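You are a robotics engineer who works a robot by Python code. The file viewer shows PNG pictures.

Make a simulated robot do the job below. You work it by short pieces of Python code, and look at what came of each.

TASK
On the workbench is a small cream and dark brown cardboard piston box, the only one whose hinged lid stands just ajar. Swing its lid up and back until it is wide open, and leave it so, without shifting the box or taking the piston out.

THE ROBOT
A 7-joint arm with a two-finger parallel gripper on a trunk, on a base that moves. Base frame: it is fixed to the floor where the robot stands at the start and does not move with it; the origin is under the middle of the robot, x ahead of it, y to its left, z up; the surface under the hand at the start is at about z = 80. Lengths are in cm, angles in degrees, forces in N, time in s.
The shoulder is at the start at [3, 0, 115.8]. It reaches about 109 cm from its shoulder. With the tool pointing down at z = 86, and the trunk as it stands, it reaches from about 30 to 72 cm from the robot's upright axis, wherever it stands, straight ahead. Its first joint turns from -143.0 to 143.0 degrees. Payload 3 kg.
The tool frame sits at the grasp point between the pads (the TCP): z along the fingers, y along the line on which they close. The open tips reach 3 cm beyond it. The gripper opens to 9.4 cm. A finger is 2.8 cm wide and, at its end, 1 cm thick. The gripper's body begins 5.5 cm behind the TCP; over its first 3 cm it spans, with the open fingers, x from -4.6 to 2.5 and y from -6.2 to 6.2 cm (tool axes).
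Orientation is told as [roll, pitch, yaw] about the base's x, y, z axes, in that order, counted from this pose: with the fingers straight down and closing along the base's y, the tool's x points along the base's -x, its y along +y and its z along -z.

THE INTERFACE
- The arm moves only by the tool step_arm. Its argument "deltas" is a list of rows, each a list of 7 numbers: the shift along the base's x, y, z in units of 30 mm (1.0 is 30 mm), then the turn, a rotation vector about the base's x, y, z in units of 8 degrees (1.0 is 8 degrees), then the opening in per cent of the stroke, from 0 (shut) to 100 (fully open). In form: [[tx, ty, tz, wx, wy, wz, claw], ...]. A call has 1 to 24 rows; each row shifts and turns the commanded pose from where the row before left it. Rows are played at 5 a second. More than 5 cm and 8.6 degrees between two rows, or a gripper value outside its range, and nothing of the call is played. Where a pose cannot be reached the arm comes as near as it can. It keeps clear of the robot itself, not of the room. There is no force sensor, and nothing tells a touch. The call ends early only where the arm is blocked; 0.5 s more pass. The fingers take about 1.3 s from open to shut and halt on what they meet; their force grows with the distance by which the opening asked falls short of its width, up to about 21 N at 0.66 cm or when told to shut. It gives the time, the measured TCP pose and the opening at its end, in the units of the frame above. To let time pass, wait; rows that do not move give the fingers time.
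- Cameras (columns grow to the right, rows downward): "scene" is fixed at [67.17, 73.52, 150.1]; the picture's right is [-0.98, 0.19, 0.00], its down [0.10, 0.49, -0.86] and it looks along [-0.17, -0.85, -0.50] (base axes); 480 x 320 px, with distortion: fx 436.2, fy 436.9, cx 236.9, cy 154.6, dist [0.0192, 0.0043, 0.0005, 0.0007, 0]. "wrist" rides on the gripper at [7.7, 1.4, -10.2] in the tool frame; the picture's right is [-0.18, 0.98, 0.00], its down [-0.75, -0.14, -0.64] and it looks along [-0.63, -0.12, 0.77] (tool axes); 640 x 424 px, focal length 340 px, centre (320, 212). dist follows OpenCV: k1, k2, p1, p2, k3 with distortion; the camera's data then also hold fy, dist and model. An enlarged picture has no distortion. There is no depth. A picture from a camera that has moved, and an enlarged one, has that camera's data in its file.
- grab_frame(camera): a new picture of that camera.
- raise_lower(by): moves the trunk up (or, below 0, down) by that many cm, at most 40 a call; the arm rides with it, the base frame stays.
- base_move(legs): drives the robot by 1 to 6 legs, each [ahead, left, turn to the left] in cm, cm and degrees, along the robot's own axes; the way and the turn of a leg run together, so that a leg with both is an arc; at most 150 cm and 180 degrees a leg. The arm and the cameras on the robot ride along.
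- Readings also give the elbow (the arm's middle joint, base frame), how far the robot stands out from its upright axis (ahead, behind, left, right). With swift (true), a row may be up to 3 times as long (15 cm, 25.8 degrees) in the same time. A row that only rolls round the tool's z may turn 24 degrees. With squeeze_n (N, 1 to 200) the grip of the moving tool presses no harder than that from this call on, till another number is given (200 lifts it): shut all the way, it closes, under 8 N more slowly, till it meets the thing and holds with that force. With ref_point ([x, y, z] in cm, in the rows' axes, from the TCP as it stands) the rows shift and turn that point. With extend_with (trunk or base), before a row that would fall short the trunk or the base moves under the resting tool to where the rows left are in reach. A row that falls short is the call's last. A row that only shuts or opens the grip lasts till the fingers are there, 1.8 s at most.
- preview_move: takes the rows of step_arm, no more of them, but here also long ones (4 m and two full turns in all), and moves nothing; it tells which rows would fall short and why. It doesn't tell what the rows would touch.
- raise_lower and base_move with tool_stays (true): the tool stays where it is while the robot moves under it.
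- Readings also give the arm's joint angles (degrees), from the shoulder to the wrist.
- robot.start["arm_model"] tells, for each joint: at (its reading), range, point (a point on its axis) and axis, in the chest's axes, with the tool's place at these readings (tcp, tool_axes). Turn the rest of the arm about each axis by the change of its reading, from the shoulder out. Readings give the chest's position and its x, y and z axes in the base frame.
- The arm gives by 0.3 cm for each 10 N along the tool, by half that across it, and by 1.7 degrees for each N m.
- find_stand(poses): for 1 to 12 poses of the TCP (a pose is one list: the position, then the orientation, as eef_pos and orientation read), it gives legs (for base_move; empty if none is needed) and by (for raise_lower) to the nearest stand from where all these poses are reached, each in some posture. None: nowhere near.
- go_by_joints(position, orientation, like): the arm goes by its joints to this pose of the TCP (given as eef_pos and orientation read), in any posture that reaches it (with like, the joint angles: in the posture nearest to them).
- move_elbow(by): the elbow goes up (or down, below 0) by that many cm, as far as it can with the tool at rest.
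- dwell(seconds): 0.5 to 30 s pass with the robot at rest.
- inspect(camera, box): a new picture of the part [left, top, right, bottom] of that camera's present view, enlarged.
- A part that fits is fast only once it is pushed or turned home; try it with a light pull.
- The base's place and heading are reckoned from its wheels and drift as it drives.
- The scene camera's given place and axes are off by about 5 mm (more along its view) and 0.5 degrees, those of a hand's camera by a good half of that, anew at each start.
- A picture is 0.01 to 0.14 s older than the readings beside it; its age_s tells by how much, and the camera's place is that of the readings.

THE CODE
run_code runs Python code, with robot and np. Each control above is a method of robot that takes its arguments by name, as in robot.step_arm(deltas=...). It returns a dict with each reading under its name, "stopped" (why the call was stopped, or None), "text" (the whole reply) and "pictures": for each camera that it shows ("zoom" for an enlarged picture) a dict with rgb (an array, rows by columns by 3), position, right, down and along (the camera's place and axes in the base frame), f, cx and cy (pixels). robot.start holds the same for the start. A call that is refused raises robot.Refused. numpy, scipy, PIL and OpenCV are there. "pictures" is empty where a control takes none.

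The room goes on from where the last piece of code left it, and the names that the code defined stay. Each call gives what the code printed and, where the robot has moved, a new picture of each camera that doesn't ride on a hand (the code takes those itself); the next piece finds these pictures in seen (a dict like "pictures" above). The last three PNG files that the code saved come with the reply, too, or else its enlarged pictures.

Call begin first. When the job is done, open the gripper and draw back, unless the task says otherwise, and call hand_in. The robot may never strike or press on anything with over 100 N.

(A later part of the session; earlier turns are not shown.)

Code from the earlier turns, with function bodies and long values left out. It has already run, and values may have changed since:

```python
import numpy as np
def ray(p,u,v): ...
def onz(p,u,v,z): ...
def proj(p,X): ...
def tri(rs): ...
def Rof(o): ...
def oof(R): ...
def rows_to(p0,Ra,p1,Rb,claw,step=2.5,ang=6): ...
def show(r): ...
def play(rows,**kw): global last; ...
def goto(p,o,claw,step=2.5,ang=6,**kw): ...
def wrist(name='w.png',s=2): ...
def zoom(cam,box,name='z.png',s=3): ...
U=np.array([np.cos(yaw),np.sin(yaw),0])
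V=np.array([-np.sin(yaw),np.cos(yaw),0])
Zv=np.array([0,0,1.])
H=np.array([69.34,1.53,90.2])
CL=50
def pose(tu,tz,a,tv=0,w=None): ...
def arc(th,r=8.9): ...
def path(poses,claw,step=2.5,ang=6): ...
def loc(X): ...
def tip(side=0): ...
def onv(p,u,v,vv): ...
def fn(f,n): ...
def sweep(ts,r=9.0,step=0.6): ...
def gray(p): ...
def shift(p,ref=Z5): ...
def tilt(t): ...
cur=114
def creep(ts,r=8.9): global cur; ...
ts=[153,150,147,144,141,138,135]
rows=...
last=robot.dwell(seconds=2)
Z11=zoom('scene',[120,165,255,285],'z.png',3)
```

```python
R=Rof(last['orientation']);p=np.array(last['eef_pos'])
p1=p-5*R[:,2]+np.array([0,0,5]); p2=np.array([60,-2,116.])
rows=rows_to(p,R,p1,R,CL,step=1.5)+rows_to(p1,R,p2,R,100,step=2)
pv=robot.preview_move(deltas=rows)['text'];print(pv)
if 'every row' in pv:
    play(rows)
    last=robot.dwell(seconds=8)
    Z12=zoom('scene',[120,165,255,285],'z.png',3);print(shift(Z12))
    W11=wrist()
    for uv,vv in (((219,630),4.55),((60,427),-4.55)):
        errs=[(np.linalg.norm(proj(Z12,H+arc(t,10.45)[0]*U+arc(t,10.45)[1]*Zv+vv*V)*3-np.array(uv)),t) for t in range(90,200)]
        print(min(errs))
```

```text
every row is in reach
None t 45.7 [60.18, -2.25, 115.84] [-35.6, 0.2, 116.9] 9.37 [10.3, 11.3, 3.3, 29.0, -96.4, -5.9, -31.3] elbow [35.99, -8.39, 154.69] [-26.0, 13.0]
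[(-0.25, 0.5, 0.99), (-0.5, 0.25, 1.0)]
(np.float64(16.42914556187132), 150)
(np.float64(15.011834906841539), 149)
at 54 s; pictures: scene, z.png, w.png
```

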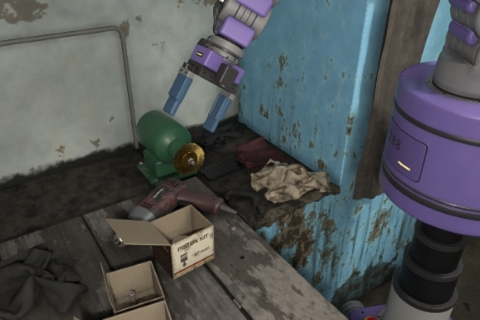

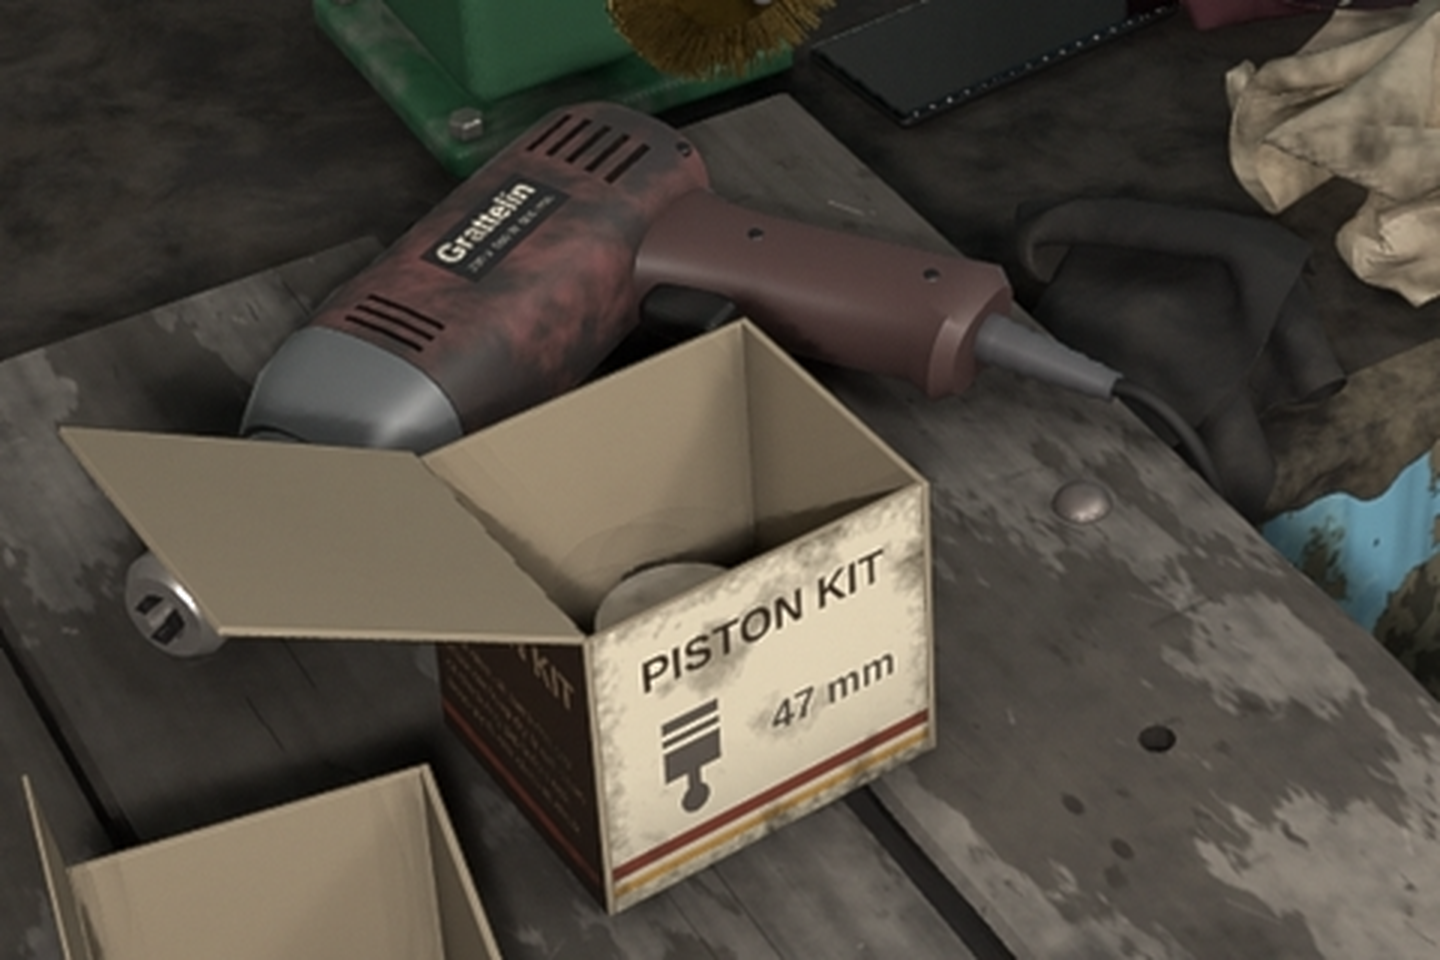

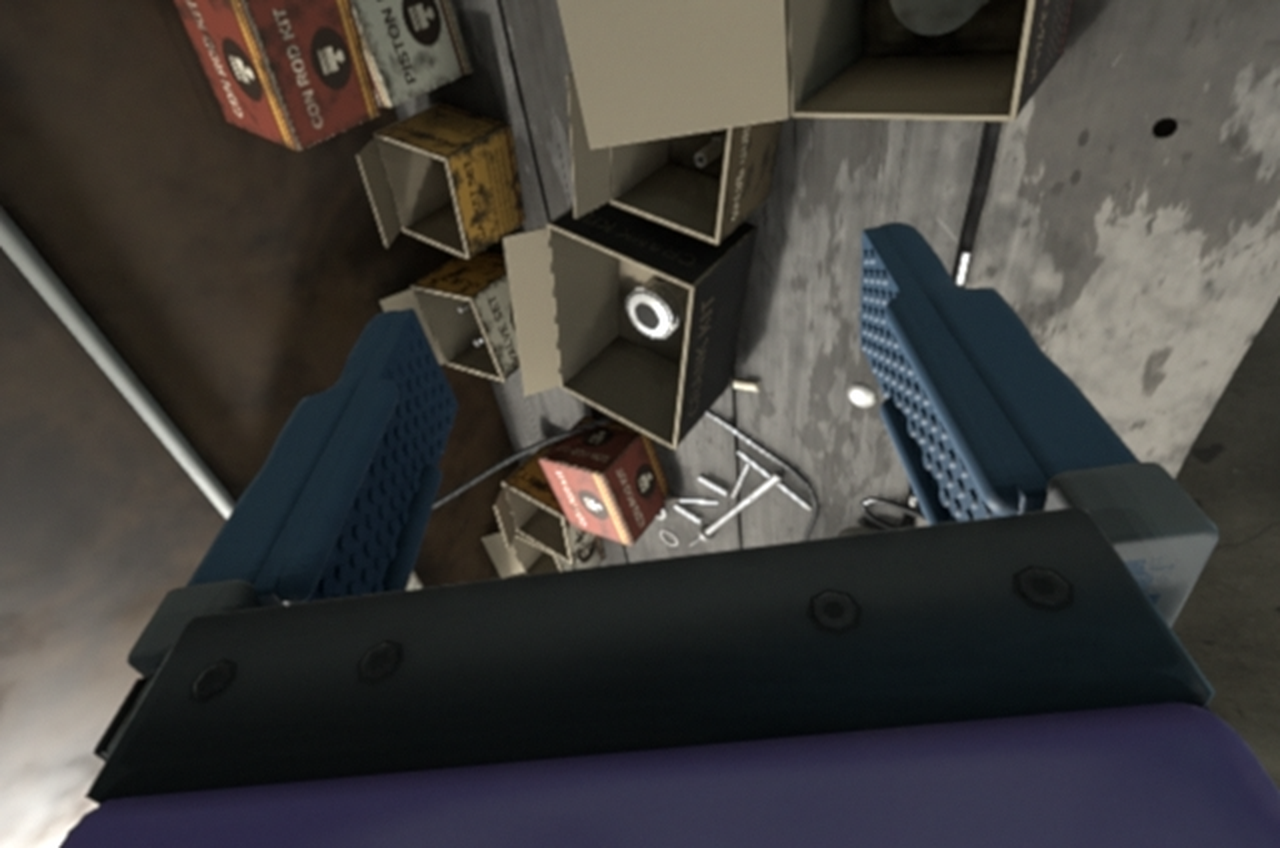

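Request:
hand_in()

```text
Handed in.
```

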